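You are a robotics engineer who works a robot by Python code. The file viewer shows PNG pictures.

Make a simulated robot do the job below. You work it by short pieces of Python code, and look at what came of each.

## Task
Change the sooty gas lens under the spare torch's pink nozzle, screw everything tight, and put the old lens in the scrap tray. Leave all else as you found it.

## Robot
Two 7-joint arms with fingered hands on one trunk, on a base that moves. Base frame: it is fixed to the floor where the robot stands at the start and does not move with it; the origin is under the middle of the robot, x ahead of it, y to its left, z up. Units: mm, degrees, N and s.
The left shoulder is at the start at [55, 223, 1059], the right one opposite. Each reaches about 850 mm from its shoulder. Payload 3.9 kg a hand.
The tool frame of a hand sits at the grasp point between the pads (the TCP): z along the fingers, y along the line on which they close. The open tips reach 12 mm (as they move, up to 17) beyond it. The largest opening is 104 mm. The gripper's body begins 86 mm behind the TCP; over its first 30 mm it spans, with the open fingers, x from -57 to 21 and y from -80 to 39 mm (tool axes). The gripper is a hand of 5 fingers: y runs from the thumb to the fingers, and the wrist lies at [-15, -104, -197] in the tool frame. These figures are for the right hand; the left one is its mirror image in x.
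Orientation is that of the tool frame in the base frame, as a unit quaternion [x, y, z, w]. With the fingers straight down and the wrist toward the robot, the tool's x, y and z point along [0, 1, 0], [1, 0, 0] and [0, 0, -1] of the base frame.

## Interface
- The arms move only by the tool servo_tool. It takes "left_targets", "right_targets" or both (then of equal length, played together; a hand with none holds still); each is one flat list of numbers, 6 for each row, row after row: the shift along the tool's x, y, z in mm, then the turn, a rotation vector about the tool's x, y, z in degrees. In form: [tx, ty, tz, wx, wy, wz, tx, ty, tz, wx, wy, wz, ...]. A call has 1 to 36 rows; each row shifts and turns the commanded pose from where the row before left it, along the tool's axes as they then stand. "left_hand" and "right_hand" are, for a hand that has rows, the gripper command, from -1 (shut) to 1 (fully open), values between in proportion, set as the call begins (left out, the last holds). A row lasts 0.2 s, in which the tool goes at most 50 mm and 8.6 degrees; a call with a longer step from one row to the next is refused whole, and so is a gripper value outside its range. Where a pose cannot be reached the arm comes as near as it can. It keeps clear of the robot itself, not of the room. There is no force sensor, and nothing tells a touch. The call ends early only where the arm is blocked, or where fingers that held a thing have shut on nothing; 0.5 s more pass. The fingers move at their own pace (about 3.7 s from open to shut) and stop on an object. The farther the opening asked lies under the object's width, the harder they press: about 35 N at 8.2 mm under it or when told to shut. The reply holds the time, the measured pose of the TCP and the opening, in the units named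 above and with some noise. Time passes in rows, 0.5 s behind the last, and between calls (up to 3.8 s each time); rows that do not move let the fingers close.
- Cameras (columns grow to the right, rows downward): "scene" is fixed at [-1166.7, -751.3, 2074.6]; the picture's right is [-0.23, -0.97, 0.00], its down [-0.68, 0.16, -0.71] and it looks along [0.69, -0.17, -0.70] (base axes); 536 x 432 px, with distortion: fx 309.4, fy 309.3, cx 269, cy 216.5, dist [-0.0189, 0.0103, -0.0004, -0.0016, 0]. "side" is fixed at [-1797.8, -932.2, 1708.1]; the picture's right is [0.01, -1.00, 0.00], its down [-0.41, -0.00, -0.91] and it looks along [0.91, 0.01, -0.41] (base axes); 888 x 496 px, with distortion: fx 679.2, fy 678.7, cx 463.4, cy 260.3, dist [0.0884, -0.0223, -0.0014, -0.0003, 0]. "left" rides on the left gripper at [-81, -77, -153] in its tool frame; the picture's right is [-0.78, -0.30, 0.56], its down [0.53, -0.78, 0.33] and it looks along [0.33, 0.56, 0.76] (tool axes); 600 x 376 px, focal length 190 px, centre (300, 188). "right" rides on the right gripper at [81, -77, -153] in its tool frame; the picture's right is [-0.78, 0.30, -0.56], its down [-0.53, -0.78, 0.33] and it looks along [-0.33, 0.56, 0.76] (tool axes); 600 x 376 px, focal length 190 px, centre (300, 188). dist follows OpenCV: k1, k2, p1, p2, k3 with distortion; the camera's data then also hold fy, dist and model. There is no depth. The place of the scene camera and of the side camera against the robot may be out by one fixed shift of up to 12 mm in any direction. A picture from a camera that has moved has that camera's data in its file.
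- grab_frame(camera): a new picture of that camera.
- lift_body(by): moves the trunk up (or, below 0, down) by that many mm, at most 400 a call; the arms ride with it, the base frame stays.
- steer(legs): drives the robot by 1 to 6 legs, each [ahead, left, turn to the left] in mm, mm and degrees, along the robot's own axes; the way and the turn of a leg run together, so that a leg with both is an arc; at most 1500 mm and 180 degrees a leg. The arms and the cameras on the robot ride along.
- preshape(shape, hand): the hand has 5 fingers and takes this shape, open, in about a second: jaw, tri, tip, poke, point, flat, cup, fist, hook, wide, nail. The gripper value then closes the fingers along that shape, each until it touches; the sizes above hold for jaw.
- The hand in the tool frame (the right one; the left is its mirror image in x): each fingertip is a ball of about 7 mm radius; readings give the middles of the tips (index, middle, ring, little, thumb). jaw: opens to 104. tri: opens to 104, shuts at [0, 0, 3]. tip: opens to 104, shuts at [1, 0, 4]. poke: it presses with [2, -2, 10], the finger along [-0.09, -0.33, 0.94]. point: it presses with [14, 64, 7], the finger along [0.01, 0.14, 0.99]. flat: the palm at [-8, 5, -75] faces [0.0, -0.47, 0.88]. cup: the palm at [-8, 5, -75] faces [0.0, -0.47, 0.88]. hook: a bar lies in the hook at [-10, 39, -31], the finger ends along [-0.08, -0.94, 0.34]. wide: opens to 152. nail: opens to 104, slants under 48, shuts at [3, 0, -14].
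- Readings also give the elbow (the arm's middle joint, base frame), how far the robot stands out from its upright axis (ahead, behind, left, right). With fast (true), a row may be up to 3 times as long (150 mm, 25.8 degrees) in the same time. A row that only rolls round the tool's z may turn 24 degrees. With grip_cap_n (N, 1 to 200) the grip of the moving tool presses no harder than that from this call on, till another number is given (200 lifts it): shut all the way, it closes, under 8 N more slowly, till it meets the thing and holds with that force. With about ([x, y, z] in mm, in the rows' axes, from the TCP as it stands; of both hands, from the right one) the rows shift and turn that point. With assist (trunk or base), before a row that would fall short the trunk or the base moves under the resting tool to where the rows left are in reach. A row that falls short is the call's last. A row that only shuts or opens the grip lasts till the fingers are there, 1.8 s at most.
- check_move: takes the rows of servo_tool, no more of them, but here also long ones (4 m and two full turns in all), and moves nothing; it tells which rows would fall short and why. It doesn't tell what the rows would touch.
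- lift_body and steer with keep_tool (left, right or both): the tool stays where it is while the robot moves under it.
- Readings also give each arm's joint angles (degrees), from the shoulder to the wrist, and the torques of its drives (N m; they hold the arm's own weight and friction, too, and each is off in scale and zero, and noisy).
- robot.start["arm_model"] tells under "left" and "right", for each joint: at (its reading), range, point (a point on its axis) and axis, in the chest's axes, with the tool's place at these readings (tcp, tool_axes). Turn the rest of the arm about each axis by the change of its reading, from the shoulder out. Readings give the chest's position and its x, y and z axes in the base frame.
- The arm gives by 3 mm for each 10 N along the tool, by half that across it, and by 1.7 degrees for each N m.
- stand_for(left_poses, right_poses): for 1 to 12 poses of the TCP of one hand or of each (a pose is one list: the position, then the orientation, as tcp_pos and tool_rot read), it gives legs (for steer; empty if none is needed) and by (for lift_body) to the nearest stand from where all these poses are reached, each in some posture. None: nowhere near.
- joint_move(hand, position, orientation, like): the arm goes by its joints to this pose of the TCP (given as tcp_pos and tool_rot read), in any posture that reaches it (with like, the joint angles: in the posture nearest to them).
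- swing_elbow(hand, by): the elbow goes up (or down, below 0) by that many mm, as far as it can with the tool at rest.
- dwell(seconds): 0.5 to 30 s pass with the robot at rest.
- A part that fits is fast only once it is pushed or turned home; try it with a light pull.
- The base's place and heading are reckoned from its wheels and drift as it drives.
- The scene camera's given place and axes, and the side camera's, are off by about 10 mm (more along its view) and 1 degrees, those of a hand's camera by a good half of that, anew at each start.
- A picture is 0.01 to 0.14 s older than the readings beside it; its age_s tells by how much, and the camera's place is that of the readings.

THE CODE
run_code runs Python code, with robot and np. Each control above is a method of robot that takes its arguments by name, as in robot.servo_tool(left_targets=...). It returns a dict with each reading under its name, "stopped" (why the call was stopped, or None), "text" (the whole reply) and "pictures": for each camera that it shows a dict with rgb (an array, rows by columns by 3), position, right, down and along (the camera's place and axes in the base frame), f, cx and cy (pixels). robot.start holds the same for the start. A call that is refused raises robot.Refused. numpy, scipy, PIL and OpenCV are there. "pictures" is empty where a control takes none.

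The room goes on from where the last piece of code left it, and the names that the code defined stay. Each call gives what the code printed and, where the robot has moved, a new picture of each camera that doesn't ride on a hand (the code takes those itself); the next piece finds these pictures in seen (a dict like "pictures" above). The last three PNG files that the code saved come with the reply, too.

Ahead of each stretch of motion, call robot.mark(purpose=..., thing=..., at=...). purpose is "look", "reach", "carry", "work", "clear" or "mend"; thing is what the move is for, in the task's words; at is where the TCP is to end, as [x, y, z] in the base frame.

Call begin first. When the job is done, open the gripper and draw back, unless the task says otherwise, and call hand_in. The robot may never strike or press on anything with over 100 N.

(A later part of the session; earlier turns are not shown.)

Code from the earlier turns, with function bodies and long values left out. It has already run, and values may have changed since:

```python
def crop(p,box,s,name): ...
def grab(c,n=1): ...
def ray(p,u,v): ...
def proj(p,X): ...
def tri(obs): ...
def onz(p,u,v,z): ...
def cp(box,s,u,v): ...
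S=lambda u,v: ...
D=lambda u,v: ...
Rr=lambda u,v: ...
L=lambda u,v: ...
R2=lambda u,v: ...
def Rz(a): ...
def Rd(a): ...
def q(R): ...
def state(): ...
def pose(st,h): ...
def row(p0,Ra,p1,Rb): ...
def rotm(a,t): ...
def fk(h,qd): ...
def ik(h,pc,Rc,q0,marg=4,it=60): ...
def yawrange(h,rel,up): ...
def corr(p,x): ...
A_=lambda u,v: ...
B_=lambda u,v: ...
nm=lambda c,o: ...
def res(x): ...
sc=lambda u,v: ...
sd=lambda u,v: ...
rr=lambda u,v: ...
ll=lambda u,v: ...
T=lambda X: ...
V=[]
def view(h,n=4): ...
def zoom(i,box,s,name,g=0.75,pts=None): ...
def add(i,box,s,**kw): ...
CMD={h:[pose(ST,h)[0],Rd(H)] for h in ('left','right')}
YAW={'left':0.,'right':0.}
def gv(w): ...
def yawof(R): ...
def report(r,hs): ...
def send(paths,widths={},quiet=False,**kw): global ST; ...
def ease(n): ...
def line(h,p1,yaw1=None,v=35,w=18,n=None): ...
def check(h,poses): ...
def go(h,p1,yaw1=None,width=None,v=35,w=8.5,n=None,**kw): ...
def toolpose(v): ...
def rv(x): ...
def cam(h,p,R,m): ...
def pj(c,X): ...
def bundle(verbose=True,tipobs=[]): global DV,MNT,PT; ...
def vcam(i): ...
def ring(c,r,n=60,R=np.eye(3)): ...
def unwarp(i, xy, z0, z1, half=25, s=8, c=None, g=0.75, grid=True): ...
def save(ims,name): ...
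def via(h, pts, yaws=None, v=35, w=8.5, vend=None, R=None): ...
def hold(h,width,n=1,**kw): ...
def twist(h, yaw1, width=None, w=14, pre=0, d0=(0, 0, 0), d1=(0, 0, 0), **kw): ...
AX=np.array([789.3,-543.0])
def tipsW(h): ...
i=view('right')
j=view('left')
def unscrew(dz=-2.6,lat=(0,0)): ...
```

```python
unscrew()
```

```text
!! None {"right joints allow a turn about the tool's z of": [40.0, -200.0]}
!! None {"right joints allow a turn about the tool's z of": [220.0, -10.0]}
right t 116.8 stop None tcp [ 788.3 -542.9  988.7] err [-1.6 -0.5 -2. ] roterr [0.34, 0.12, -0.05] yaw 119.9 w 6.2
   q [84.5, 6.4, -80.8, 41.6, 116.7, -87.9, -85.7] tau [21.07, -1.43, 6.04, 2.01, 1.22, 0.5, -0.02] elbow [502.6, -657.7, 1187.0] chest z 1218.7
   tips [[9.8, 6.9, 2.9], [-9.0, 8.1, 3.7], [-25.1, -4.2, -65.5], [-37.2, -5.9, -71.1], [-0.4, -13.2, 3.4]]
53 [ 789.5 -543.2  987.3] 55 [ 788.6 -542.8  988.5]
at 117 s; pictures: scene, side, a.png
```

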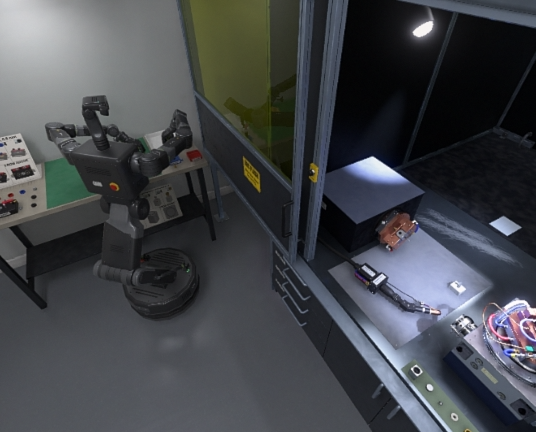

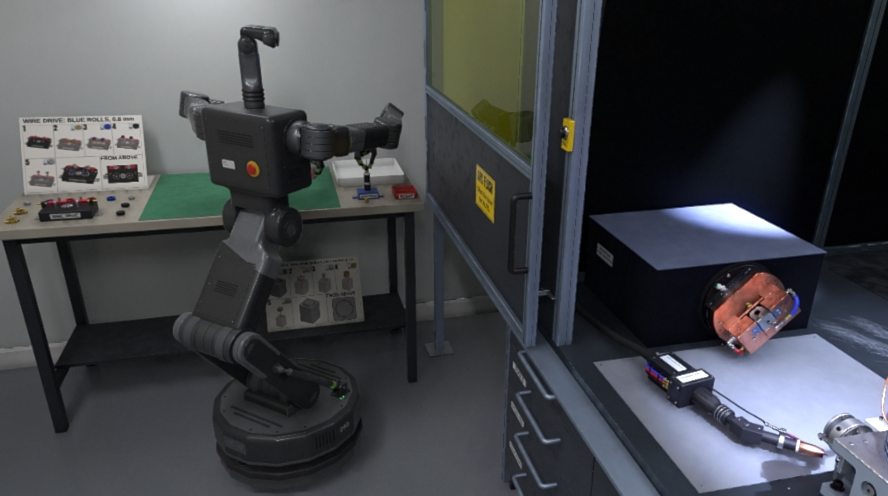

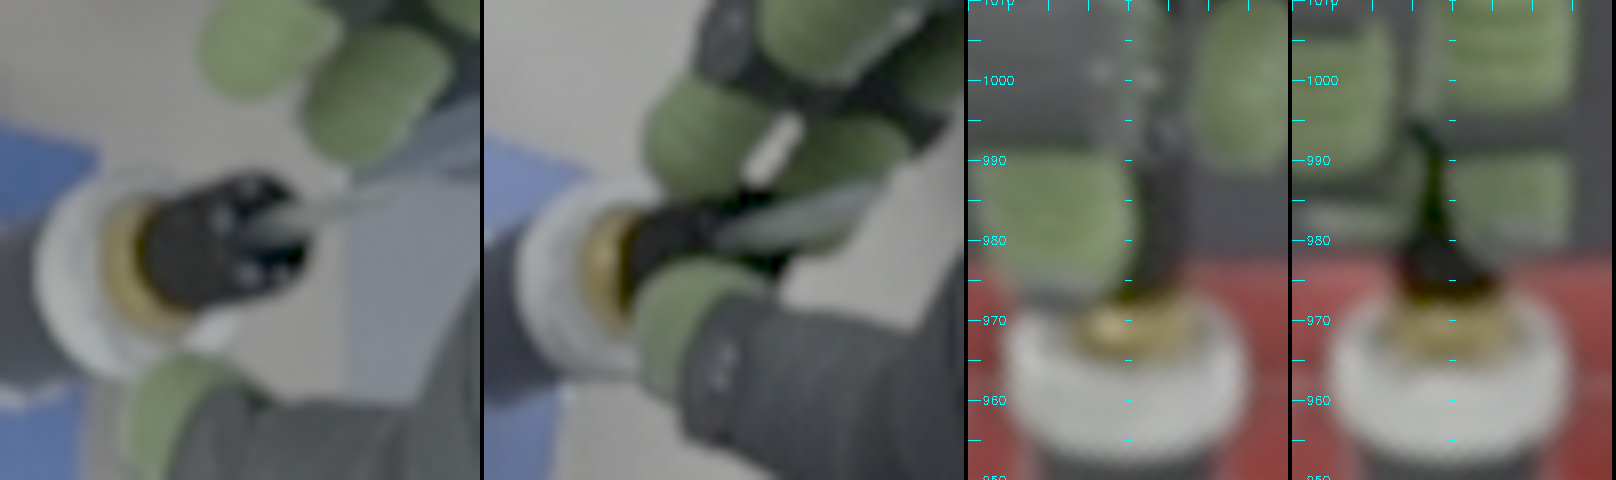

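```python
unscrew(dz=-2.8)
```

```text
!! None {"right joints allow a turn about the tool's z of": [40.0, -200.0]}
!! None {"right joints allow a turn about the tool's z of": [220.0, -10.0]}
right t 125.9 stop None tcp [ 787.3 -544.3  988.7] err [-2.6 -1.9 -2.4] roterr [-0.11, -0.12, 0.06] yaw 120.1 w 7.4
   q [85.2, 6.8, -82.3, 42.4, 117.8, -87.3, -85.8] tau [21.98, -0.49, 6.5, 0.95, 0.92, 0.66, -0.04] elbow [501.8, -662.0, 1187.1] chest z 1217.3
   tips [[9.6, 7.7, 3.5], [-8.7, 10.1, 3.9], [-25.4, -3.6, -65.6], [-37.1, -5.5, -71.7], [-0.3, -13.0, 2.1]]
57 [ 789.6 -542.7  986.7] 59 [ 787.7 -544.4  988.4]
at 126 s; pictures: scene, side, a.png
```

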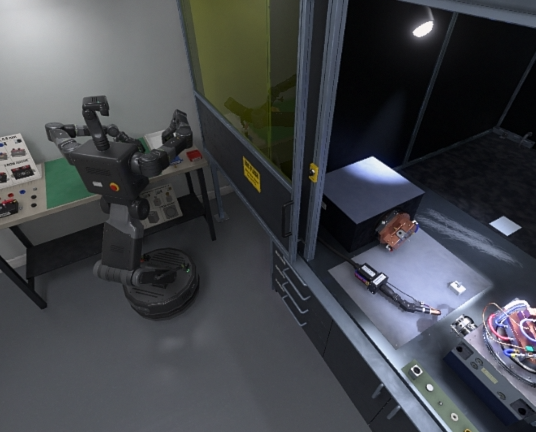

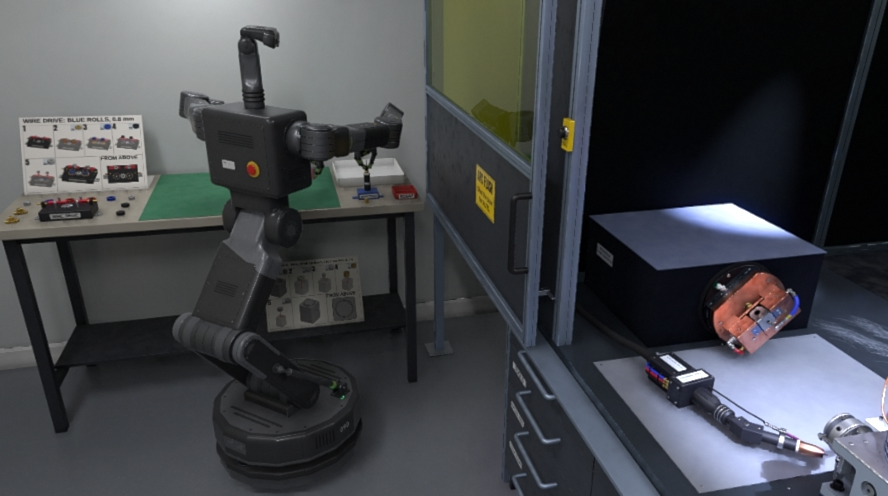

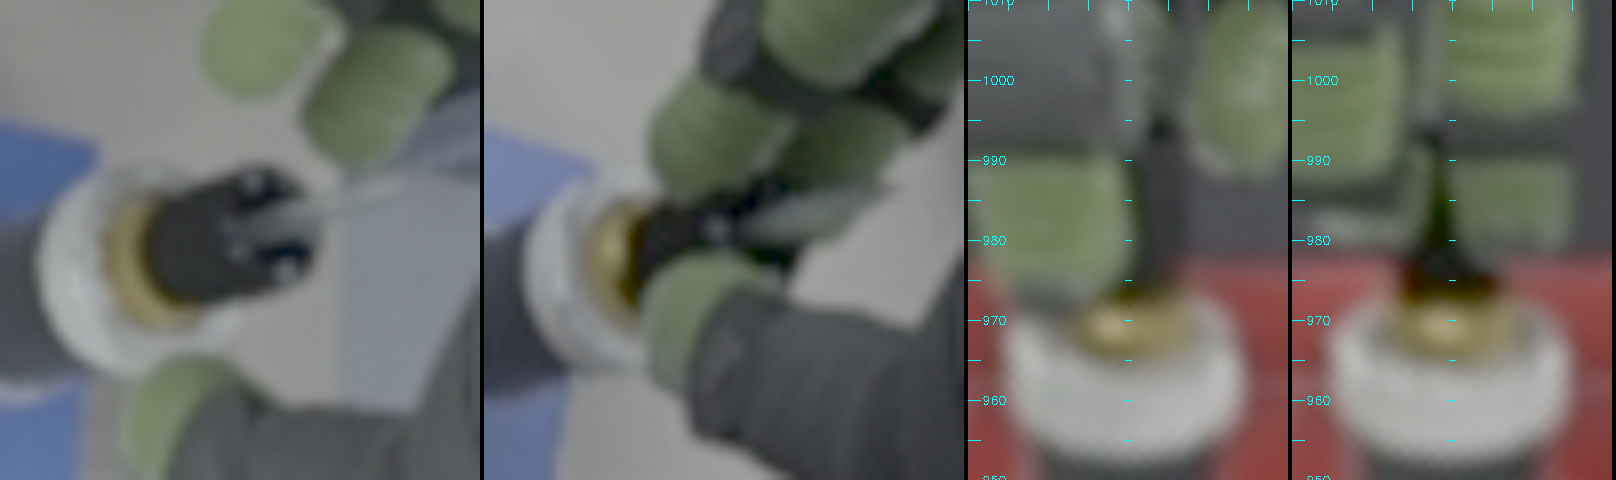

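```python
unscrew(dz=-2.8)
```

```text
!! None {"right joints allow a turn about the tool's z of": [40.0, -200.0]}
!! None {"right joints allow a turn about the tool's z of": [220.0, -10.0]}
right t 134.6 stop None tcp [ 788.3 -543.6  987.7] err [-1.6 -1.2 -3.8] roterr [0.46, 0.0, -0.05] yaw 119.9 w 7.4
   q [84.4, 6.5, -80.3, 41.7, 116.3, -88.1, -85.8] tau [22.84, -0.92, 6.82, 1.51, 1.19, 0.73, -0.07] elbow [501.9, -656.4, 1185.3] chest z 1218.2
   tips [[9.4, 8.6, 3.8], [-9.6, 9.9, 3.0], [-24.6, -4.5, -66.1], [-37.0, -5.7, -71.3], [1.0, -11.9, 2.0]]
61 [ 790.2 -542.6  988.2] 63 [ 788.7 -543.3  988.5]
at 135 s; pictures: scene, side, a.png
```

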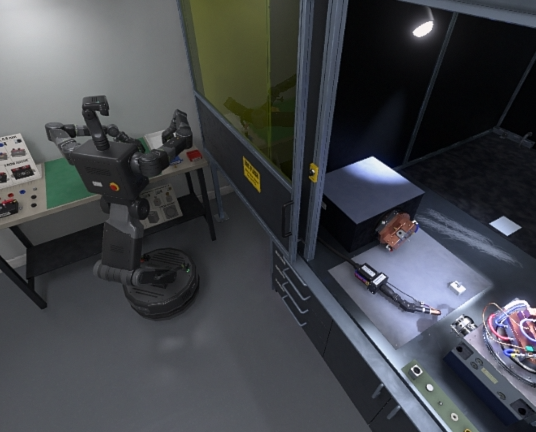

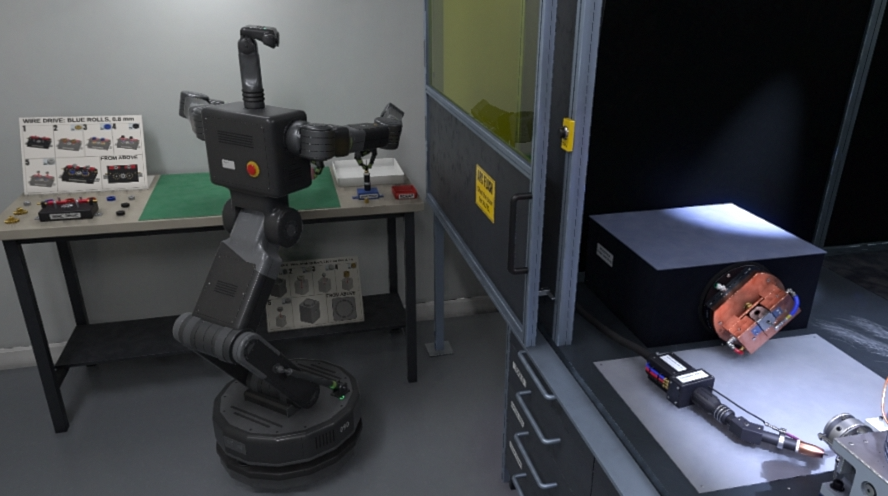

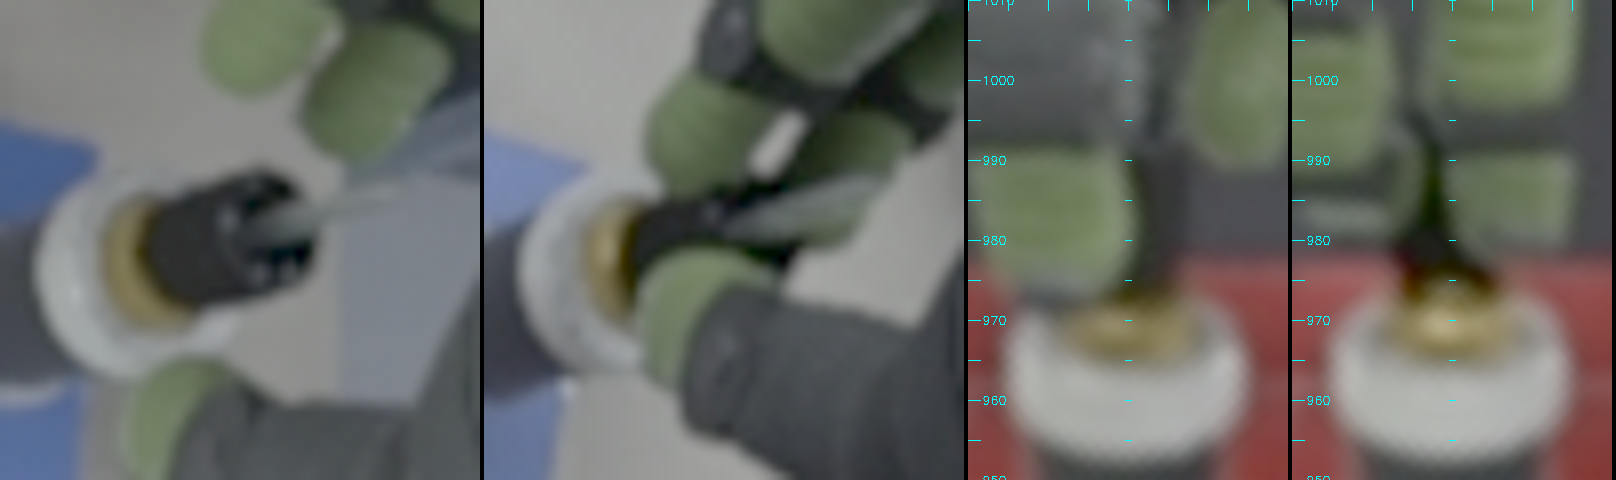

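```python
unscrew(dz=-2.8)
```

```text
!! None {"right joints allow a turn about the tool's z of": [40.0, -200.0]}
!! None {"right joints allow a turn about the tool's z of": [220.0, -10.0]}
right t 143.6 stop None tcp [ 790.2 -541.9  990.8] err [ 0.3  0.5 -1.1] roterr [0.57, 0.24, 0.18] yaw 120.2 w 8.3
   q [84.7, 6.2, -80.3, 41.3, 116.6, -88.4, -85.8] tau [19.83, -1.36, 5.09, 1.86, 1.11, 0.05, 0.07] elbow [504.6, -656.4, 1185.1] chest z 1217.9
   tips [[7.8, 10.3, 4.3], [-7.9, 9.2, 3.9], [-24.5, -4.7, -66.1], [-36.8, -5.2, -71.0], [1.1, -12.1, 3.7]]
65 [ 789.5 -543.1  988.1] 67 [ 789.7 -541.2  990.3]
at 144 s; pictures: scene, side, a.png
```

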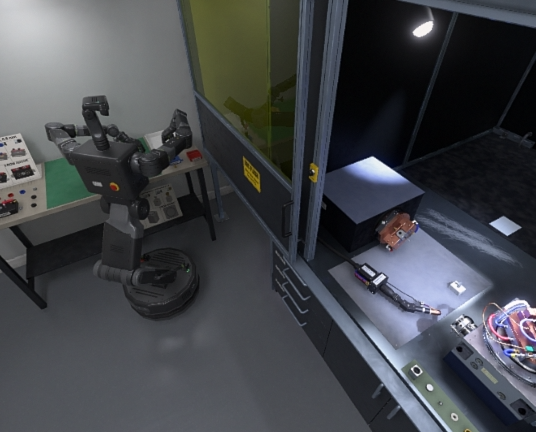

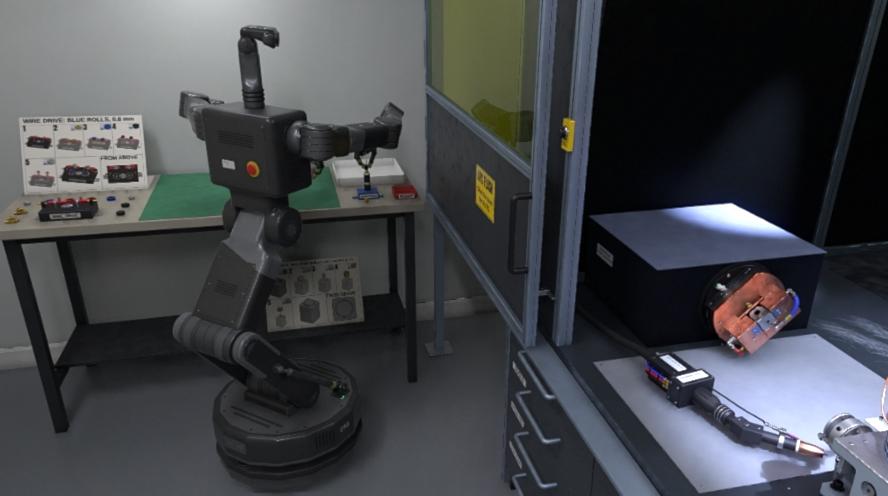

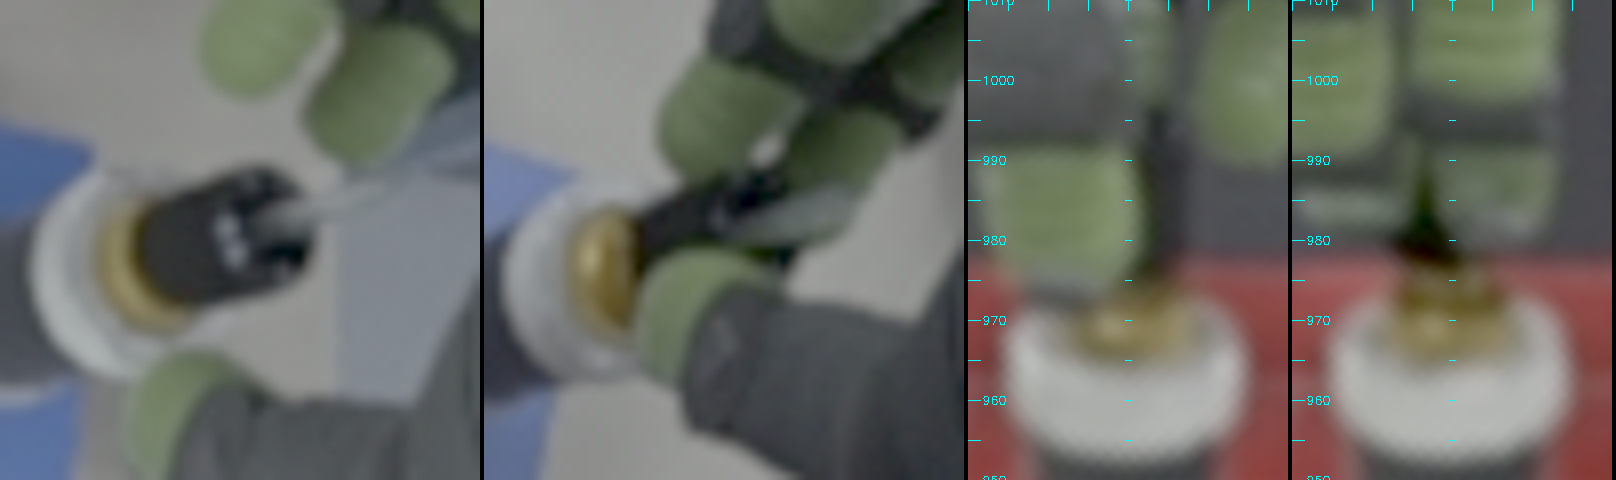

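```python
robot.mark(purpose='carry',thing='sooty gas lens',at=[789.3,-543,1045])
print(CMD['right'][0])
go('right',CMD['right'][0]+[-0.3,-1.0,12],110,n=4)
i=view('right'); j=view('left'); print(i,toolpose(V[i])[0])
save([zoom(i_,(262,195,332,255),9,None,g=.5) for i_ in (67,i)]+[unwarp(j,AX,950,1025,g=.5,half=20)],'a.png')
def back(c,uv,z):
    d=c[1]@np.r_[(np.array(uv)-[299.5,187.5])/189.5,1]; return c[0]+d*(z-c[0][2])/d[2]
bundle(False)
for z in (885,890):
    print([back(vcam(0),cp((290,125),8,*uv),z) for uv in [(420,88),(658,92),(583,330),(342,288)]])
    print([back(vcam(1),cp((10,0),6,*uv),z) for uv in [(1187,455),(1245,632),(1002,615),(955,410)]])
```

```text
[ 789.9 -542.4  991.9]
!! None {"right joints allow a turn about the tool's z of": [210.0, -20.0]}
right t 144.7 stop None tcp [ 789.2 -543.9 1004.6] err [-0.4 -0.5  0.7] roterr [-0.11, 0.12, 0.08] yaw 110.1 w 8.9
   q [85.7, 11.4, -81.6, 51.0, 116.6, -81.0, -73.3] tau [19.14, 0.44, 5.82, 1.28, 0.68, 0.21, 0.09] elbow [487.3, -683.7, 1191.4] chest z 1217.8
   tips [[8.0, 10.8, 3.0], [-8.9, 10.3, 3.6], [-24.5, -4.7, -66.1], [-36.8, -5.2, -71.0], [1.1, -12.1, 3.7]]
69 [ 789.3 -543.1 1004.1]
[array([ 879.5, -719.2,  885. ]), array([ 790.8, -743.6,  885. ]), array([ 765.1, -657.8,  885. ]), array([ 859., -637.,  885.])]
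[array([ 879.4, -713.8,  885. ]), array([ 792.5, -740.1,  885. ]), array([ 764.9, -654.6,  885. ]), array([ 856.9, -631.3,  885. ])]
[array([ 875.5, -717.2,  890. ]), array([ 787.8, -741.4,  890. ]), array([ 762.3, -656.4,  890. ]), array([ 855.3, -635.9,  890. ])]
[array([ 873.8, -713.2,  890. ]), array([ 787.9, -739.2,  890. ]), array([ 760.6, -654.8,  890. ]), array([ 851.6, -631.8,  890. ])]
at 145 s; pictures: scene, side, a.png
```

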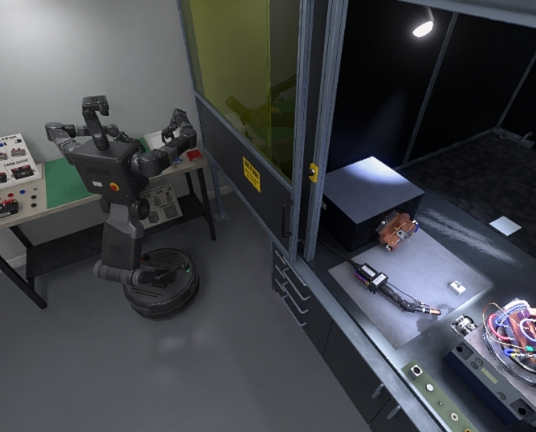

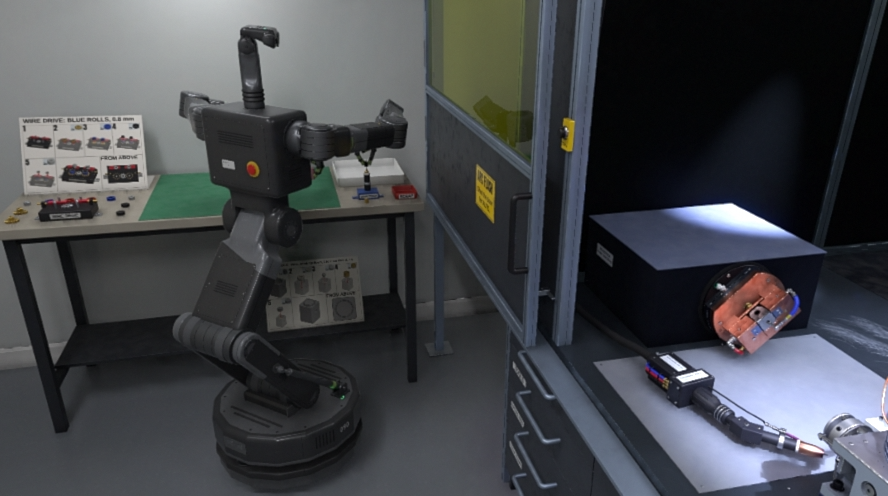

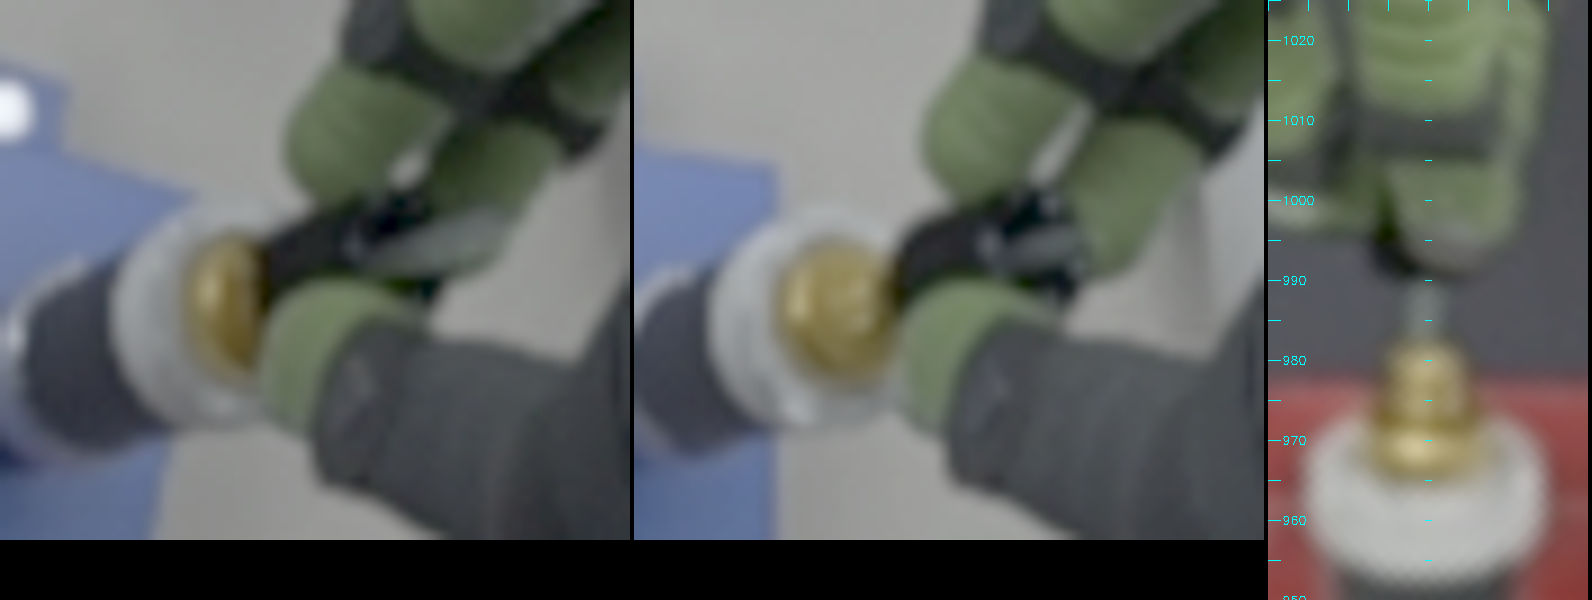

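```python
p=CMD['right'][0].copy()
check('right',[([p[0],p[1],1045],90),([815,-640,1040],50),([823,-687,960],35),([823,-687,881],35),([810,-680,930],35),([725,-630,935],0),([716,-552,925],-46),([721.5,-547.8,879],-46),([716,-548,1045],20),([*AX,1040],110)])
go('right',[p[0],p[1],1042],90,v=12)
i=view('right'); j=view('left'); print(i,toolpose(V[i])[0])
save([zoom(i,(240,195,332,265),9,None,g=.5)]+[unwarp(j,AX,960,1050,g=.5,half=20)],'a.png')
robot.mark(purpose='carry',thing='sooty gas lens',at=[823,-687,882])
send({'right':via('right',[[800,-590,1048],[818,-660,1010],[823,-687,950],[823,-687,900]],[70,45,35,35],v=[35,35,35,20])}); YAW['right']=35
i=view('right'); j=view('left'); print(i,toolpose(V[i])[0])
zoom(i,(100,60,420,330),4,'b.png',pts=pj(vcam(i),ring([823,-687,866],7.5)));zoom(j,(200,30,330,130),8,'c.png');
```

```text
every row is in reach
right fingertips at the last pose, as now bent (base frame): [[782.0, -531.0, 1037.0], [799.0, -535.0, 1036.0], [812.0, -552.0, 1106.0], [824.0, -554.0, 1111.0], [786.0, -555.0, 1037.0]]
!! None {"right joints allow a turn about the tool's z of": [190.0, -40.0]}
right t 146.2 stop None tcp [ 789.6 -543.6 1041.6] err [ 0.  -0.2 -0.4] roterr [0.06, 0.22, 0.31] yaw 90.3 w 8.9
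   q [89.5, 19.0, -83.3, 66.0, 112.7, -68.9, -47.5] tau [17.78, 0.01, 7.04, 0.48, 0.54, 0.37, 0.04] elbow [459.0, -717.6, 1212.4] chest z 1218.4
   tips [[8.0, 10.8, 3.0], [-8.9, 10.3, 3.6], [-24.5, -4.7, -66.1], [-36.8, -5.2, -71.0], [1.1, -12.1, 3.7]]
71 [ 789.  -543.1 1040.8]
!! None {"right joints allow a turn about the tool's z of": [110.0, -40.0]}
right t 149.1 stop None tcp [ 824.2 -687.5  898. ] err [ 1.2 -0.5 -2. ] roterr [0.18, -0.31, 0.45] yaw 35.4 w 8.7
   q [81.8, 25.8, -97.4, 62.7, 85.8, -39.0, 3.5] tau [18.68, 1.32, 6.59, 0.8, -0.13, 0.7, 0.08] elbow [426.8, -737.3, 1167.3] chest z 1217.8
   tips [[8.9, 10.0, 3.8], [-8.9, 10.3, 3.6], [-24.5, -4.7, -66.1], [-36.8, -5.2, -71.0], [0.2, -12.2, 2.2]]
73 [ 824.2 -687.4  897.9]
at 149 s; pictures: scene, side, a.png, b.png, c.png
```

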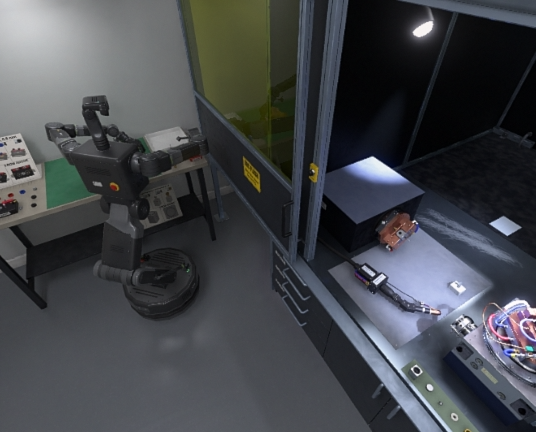

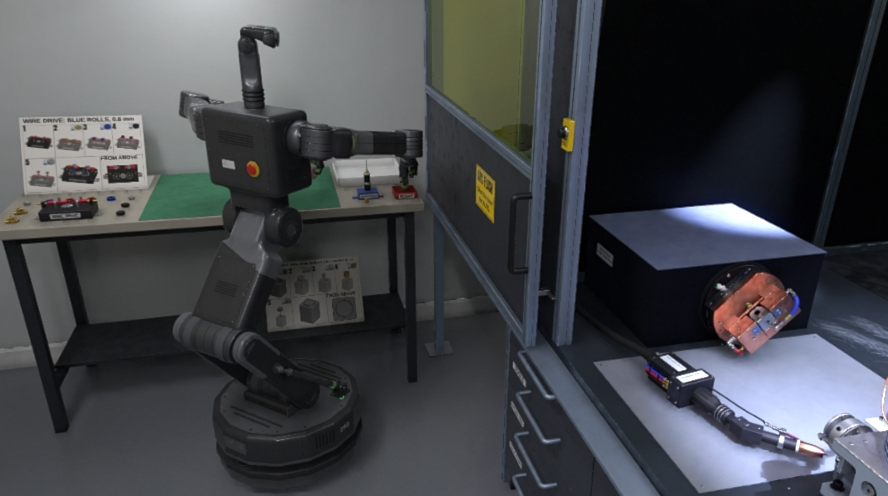

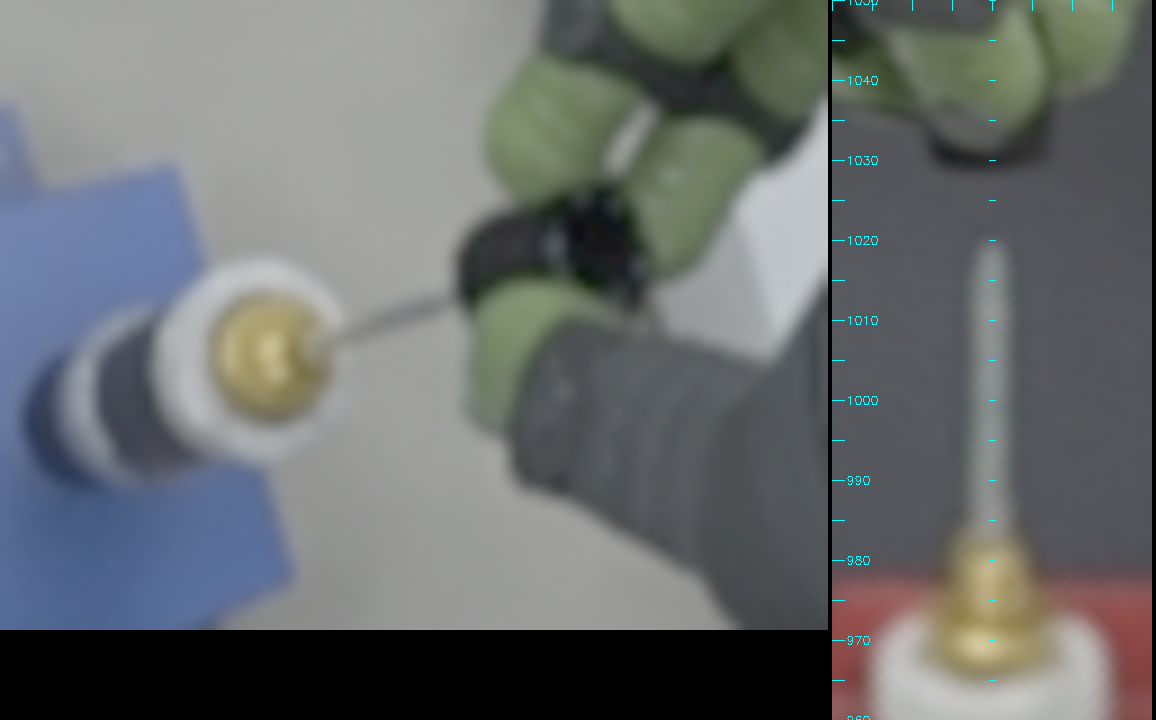

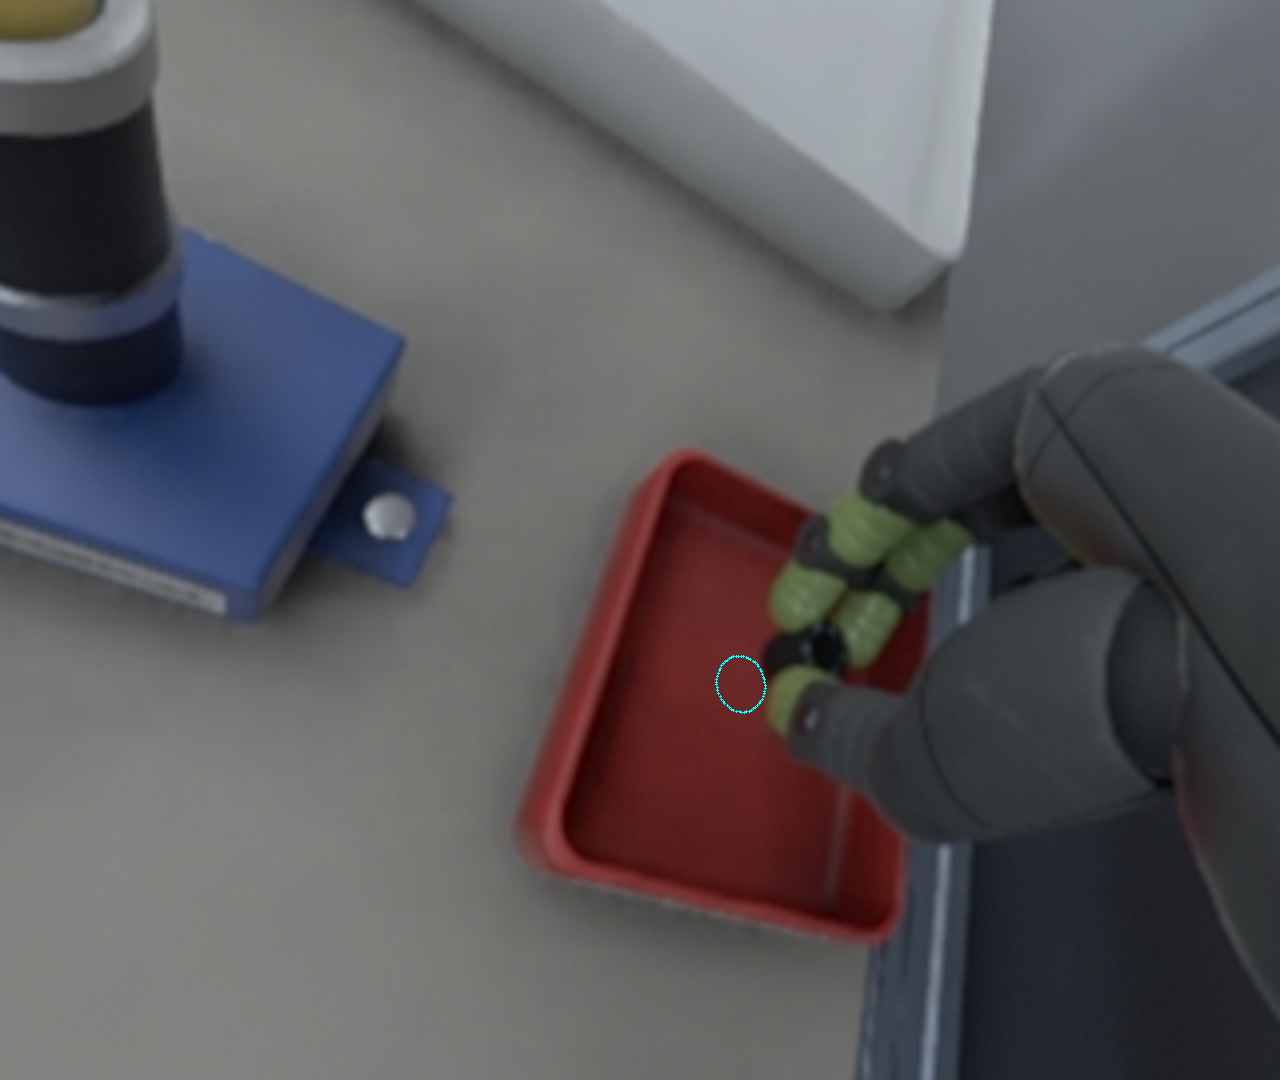

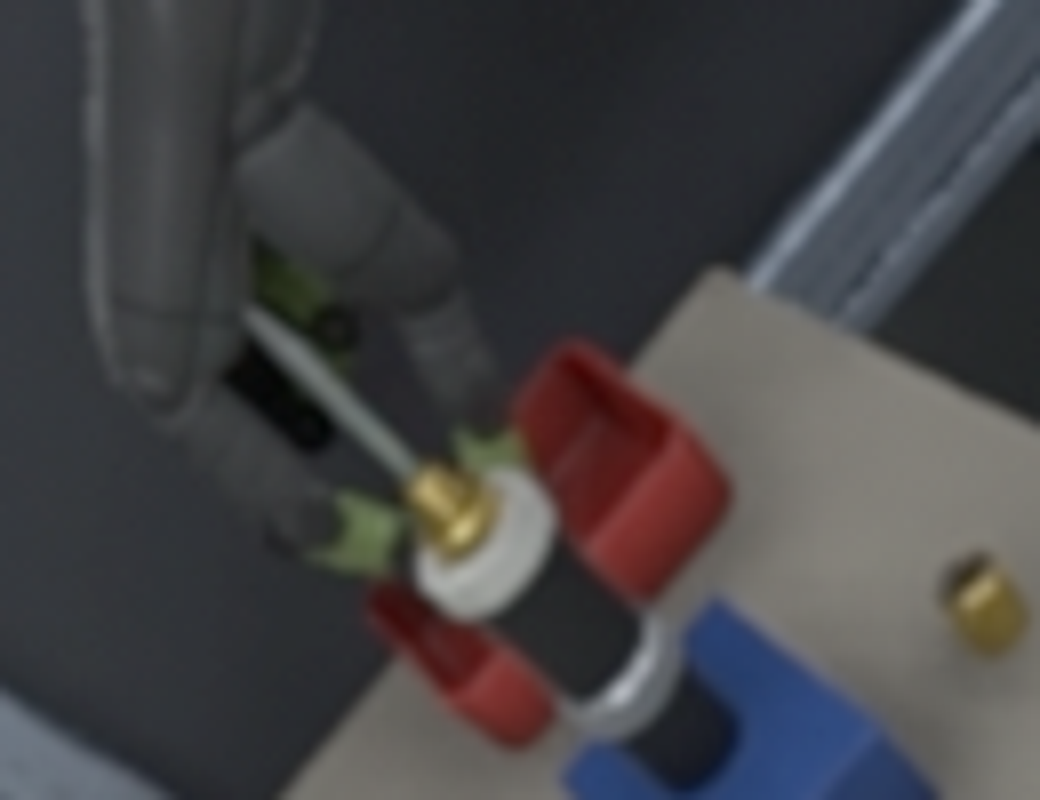

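```python
go('right',[823,-687,881],v=8)
robot.mark(purpose='clear',thing='sooty gas lens',at=[820,-686,925])
hold('right',32,1,quiet=True)
a=view('right')
robot.mark(purpose='reach',thing='new gas lens',at=[721.5,-547.8,905])
send({'right':via('right',[[821,-686,915],[790,-675,935],[728,-630,938],[716,-565,928],[720.5,-547.8,905]],[35,27,0,-36,-46],v=[20,30,35,35,20])}); YAW['right']=-46
i=view('right',8); j=view('left',8); print(i,toolpose(V[i])[0])
LN=PT['lens'].copy(); print(LN)
pts=np.vstack([ring(LN,7.5,24),ring(LN-[0,0,18],7.5,24)])
save([zoom(a,(240,180,350,290),6,None),zoom(i,(250,190,330,270),9,None,pts=pj(vcam(i),pts))],'a.png')
zoom(i,(0,0,600,376),2,'b.png');save([zoom(j,(230,30,370,150),6,None),unwarp(j,LN[:2],845,935)],'c.png')
```

```text
!! None {"right joints allow a turn about the tool's z of": [100.0, -40.0]}
right t 150.8 stop None tcp [ 823.1 -687.8  881.2] err [ 0.1 -0.8  0.2] roterr [0.09, -0.24, -0.04] yaw 35.0 w 9.0
   q [80.9, 25.0, -99.2, 61.4, 86.1, -36.7, 3.7] tau [16.92, 0.21, 5.72, 0.11, -0.05, 0.6, 0.02] elbow [426.0, -737.8, 1165.1] chest z 1217.8
   tips [[8.9, 10.0, 3.8], [-8.9, 10.3, 3.6], [-24.5, -4.7, -66.1], [-36.8, -5.2, -71.0], [0.2, -12.0, 3.5]]
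!! None {"right joints allow a turn about the tool's z of": [100.0, -40.0]}
!! None {"right joints allow a turn about the tool's z of": [60.0, -100.0]}
right t 156.5 stop None tcp [ 720.2 -548.4  905. ] err [-0.3 -0.6  0. ] roterr [-0.24, 0.08, 0.2] yaw -45.8 w 33.6
   q [81.8, 10.8, -99.7, 91.5, 51.7, -102.3, 127.9] tau [16.1, 0.34, 6.29, 1.28, -0.6, -0.57, 0.03] elbow [483.0, -680.1, 1164.0] chest z 1218.9
   tips [[9.5, 23.7, 4.2], [-8.9, 24.2, 4.9], [-25.0, -6.9, -54.9], [-36.0, -9.4, -61.9], [0.5, -23.6, 3.1]]
76 [ 720.  -548.7  905.1]
[ 721.3 -547.8  883. ]
at 157 s; pictures: scene, side, a.png, b.png, c.png
```

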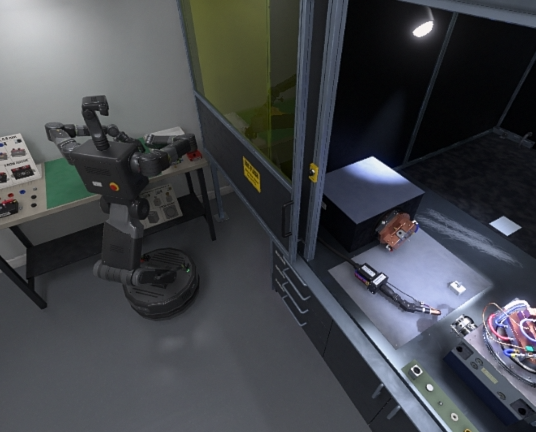

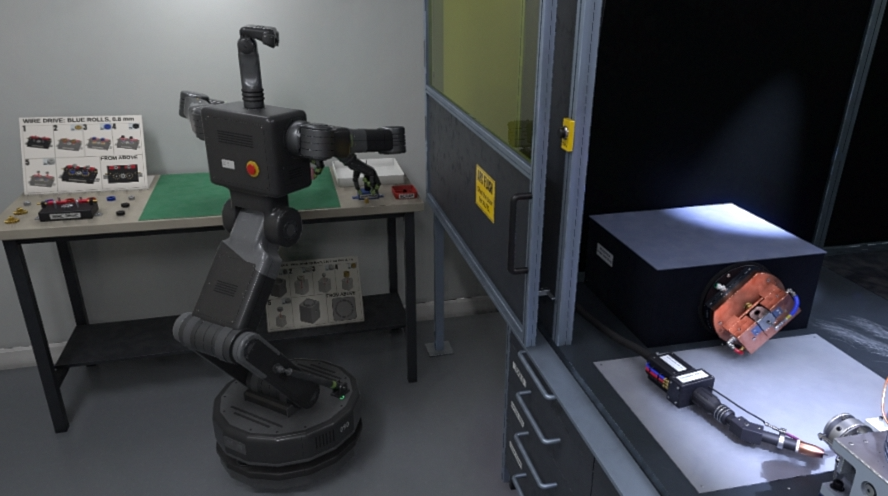

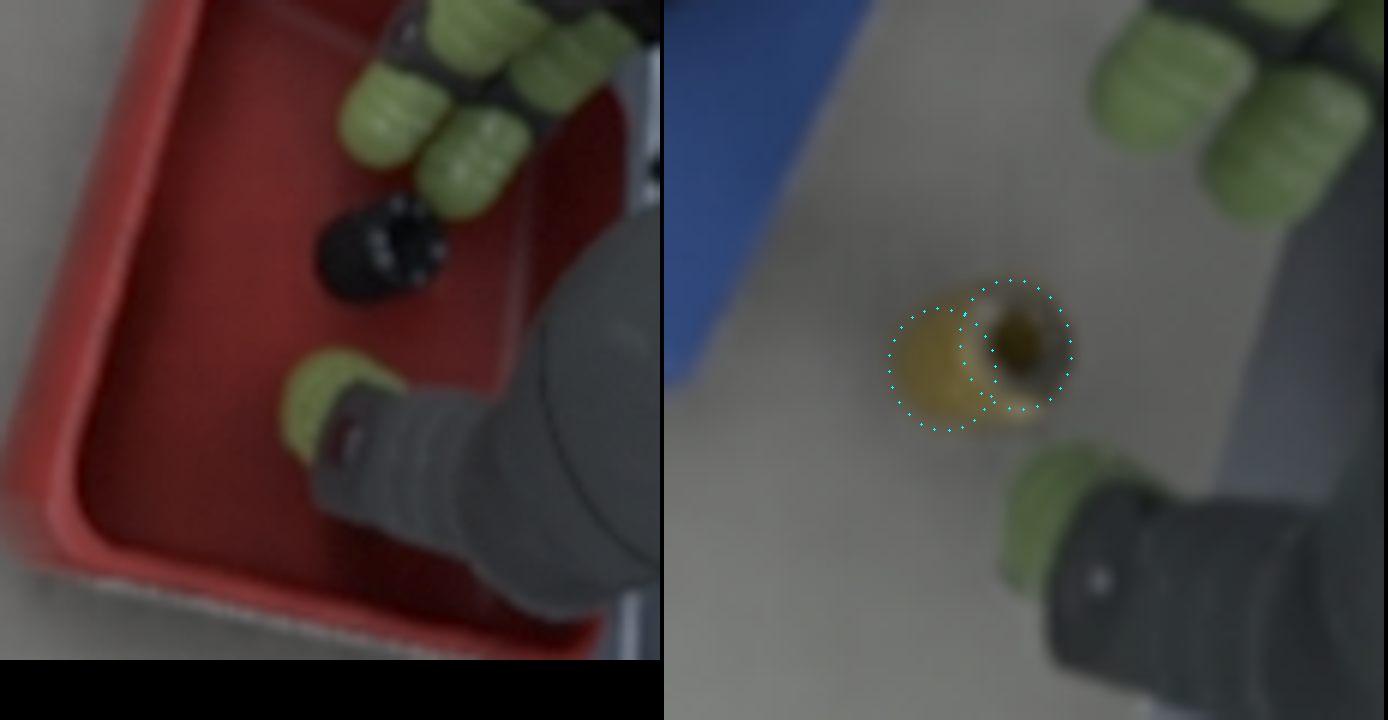

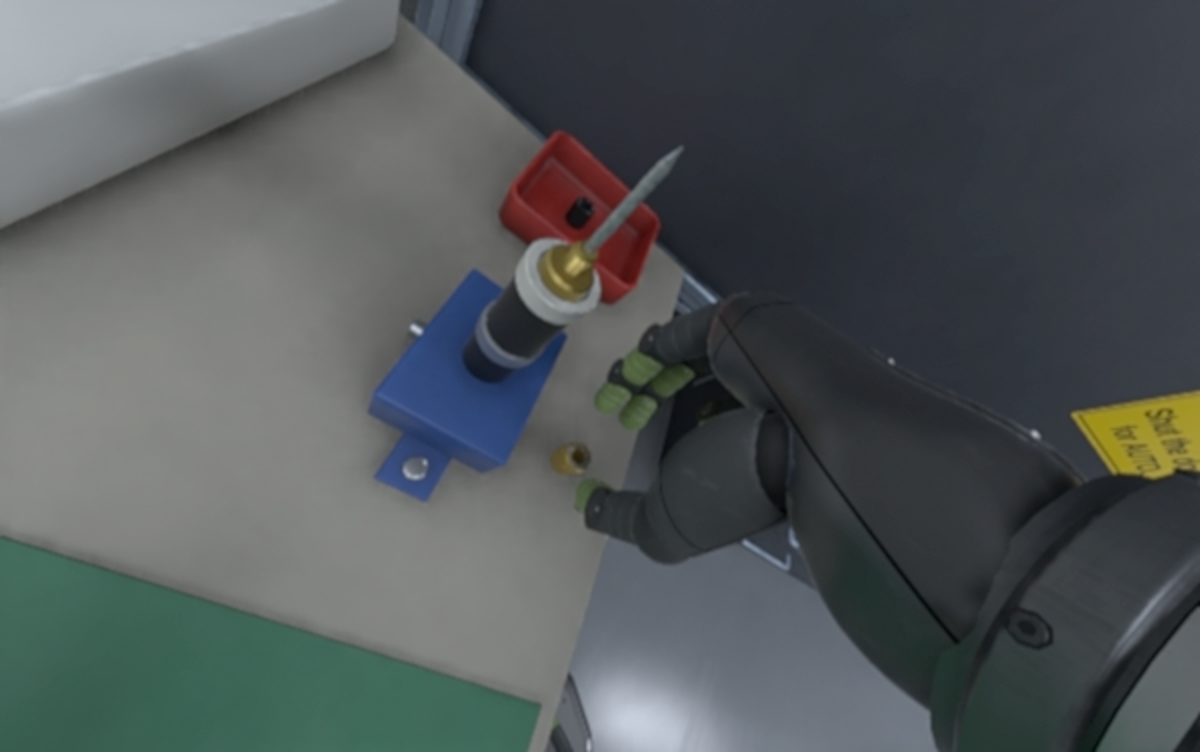

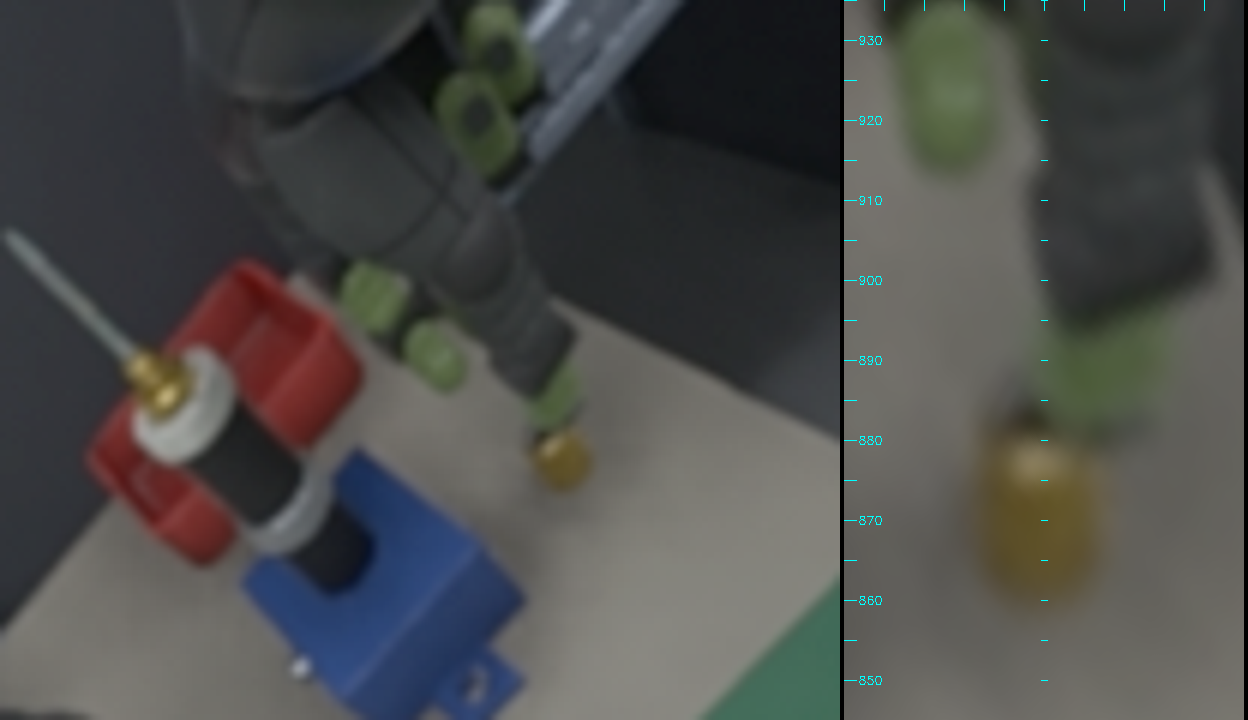

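```python
robot.mark(purpose='reach',thing='new gas lens',at=[721.3,-547.8,878])
go('right',[721.6,-547.4,878],v=10)
a=view('right'); b=view('left'); print(a,toolpose(V[a])[0])
save([zoom(a,(262,190,332,260),9,None,pts=pj(vcam(a),pts)),zoom(65,(262,190,332,260),9,None),unwarp(b,LN[:2],845,915)],'a.png')
```

```text
!! None {"right joints allow a turn about the tool's z of": [70.0, -100.0]}
right t 157.8 stop None tcp [ 722.4 -547.7  877.4] err [ 0.8 -0.3 -0.6] roterr [-0.24, 0.08, 0.2] yaw -45.8 w 33.6
   q [79.0, 10.0, -101.2, 89.0, 49.2, -100.0, 128.1] tau [15.72, -0.33, 5.94, 1.46, -0.7, -0.52, 0.09] elbow [486.0, -673.0, 1150.1] chest z 1218.9
   tips [[9.5, 23.7, 4.2], [-8.9, 24.2, 4.9], [-25.0, -6.9, -54.9], [-36.0, -9.4, -61.9], [0.5, -23.6, 3.1]]
78 [ 722.9 -547.9  876.5]
at 158 s; pictures: scene, side, a.png
```

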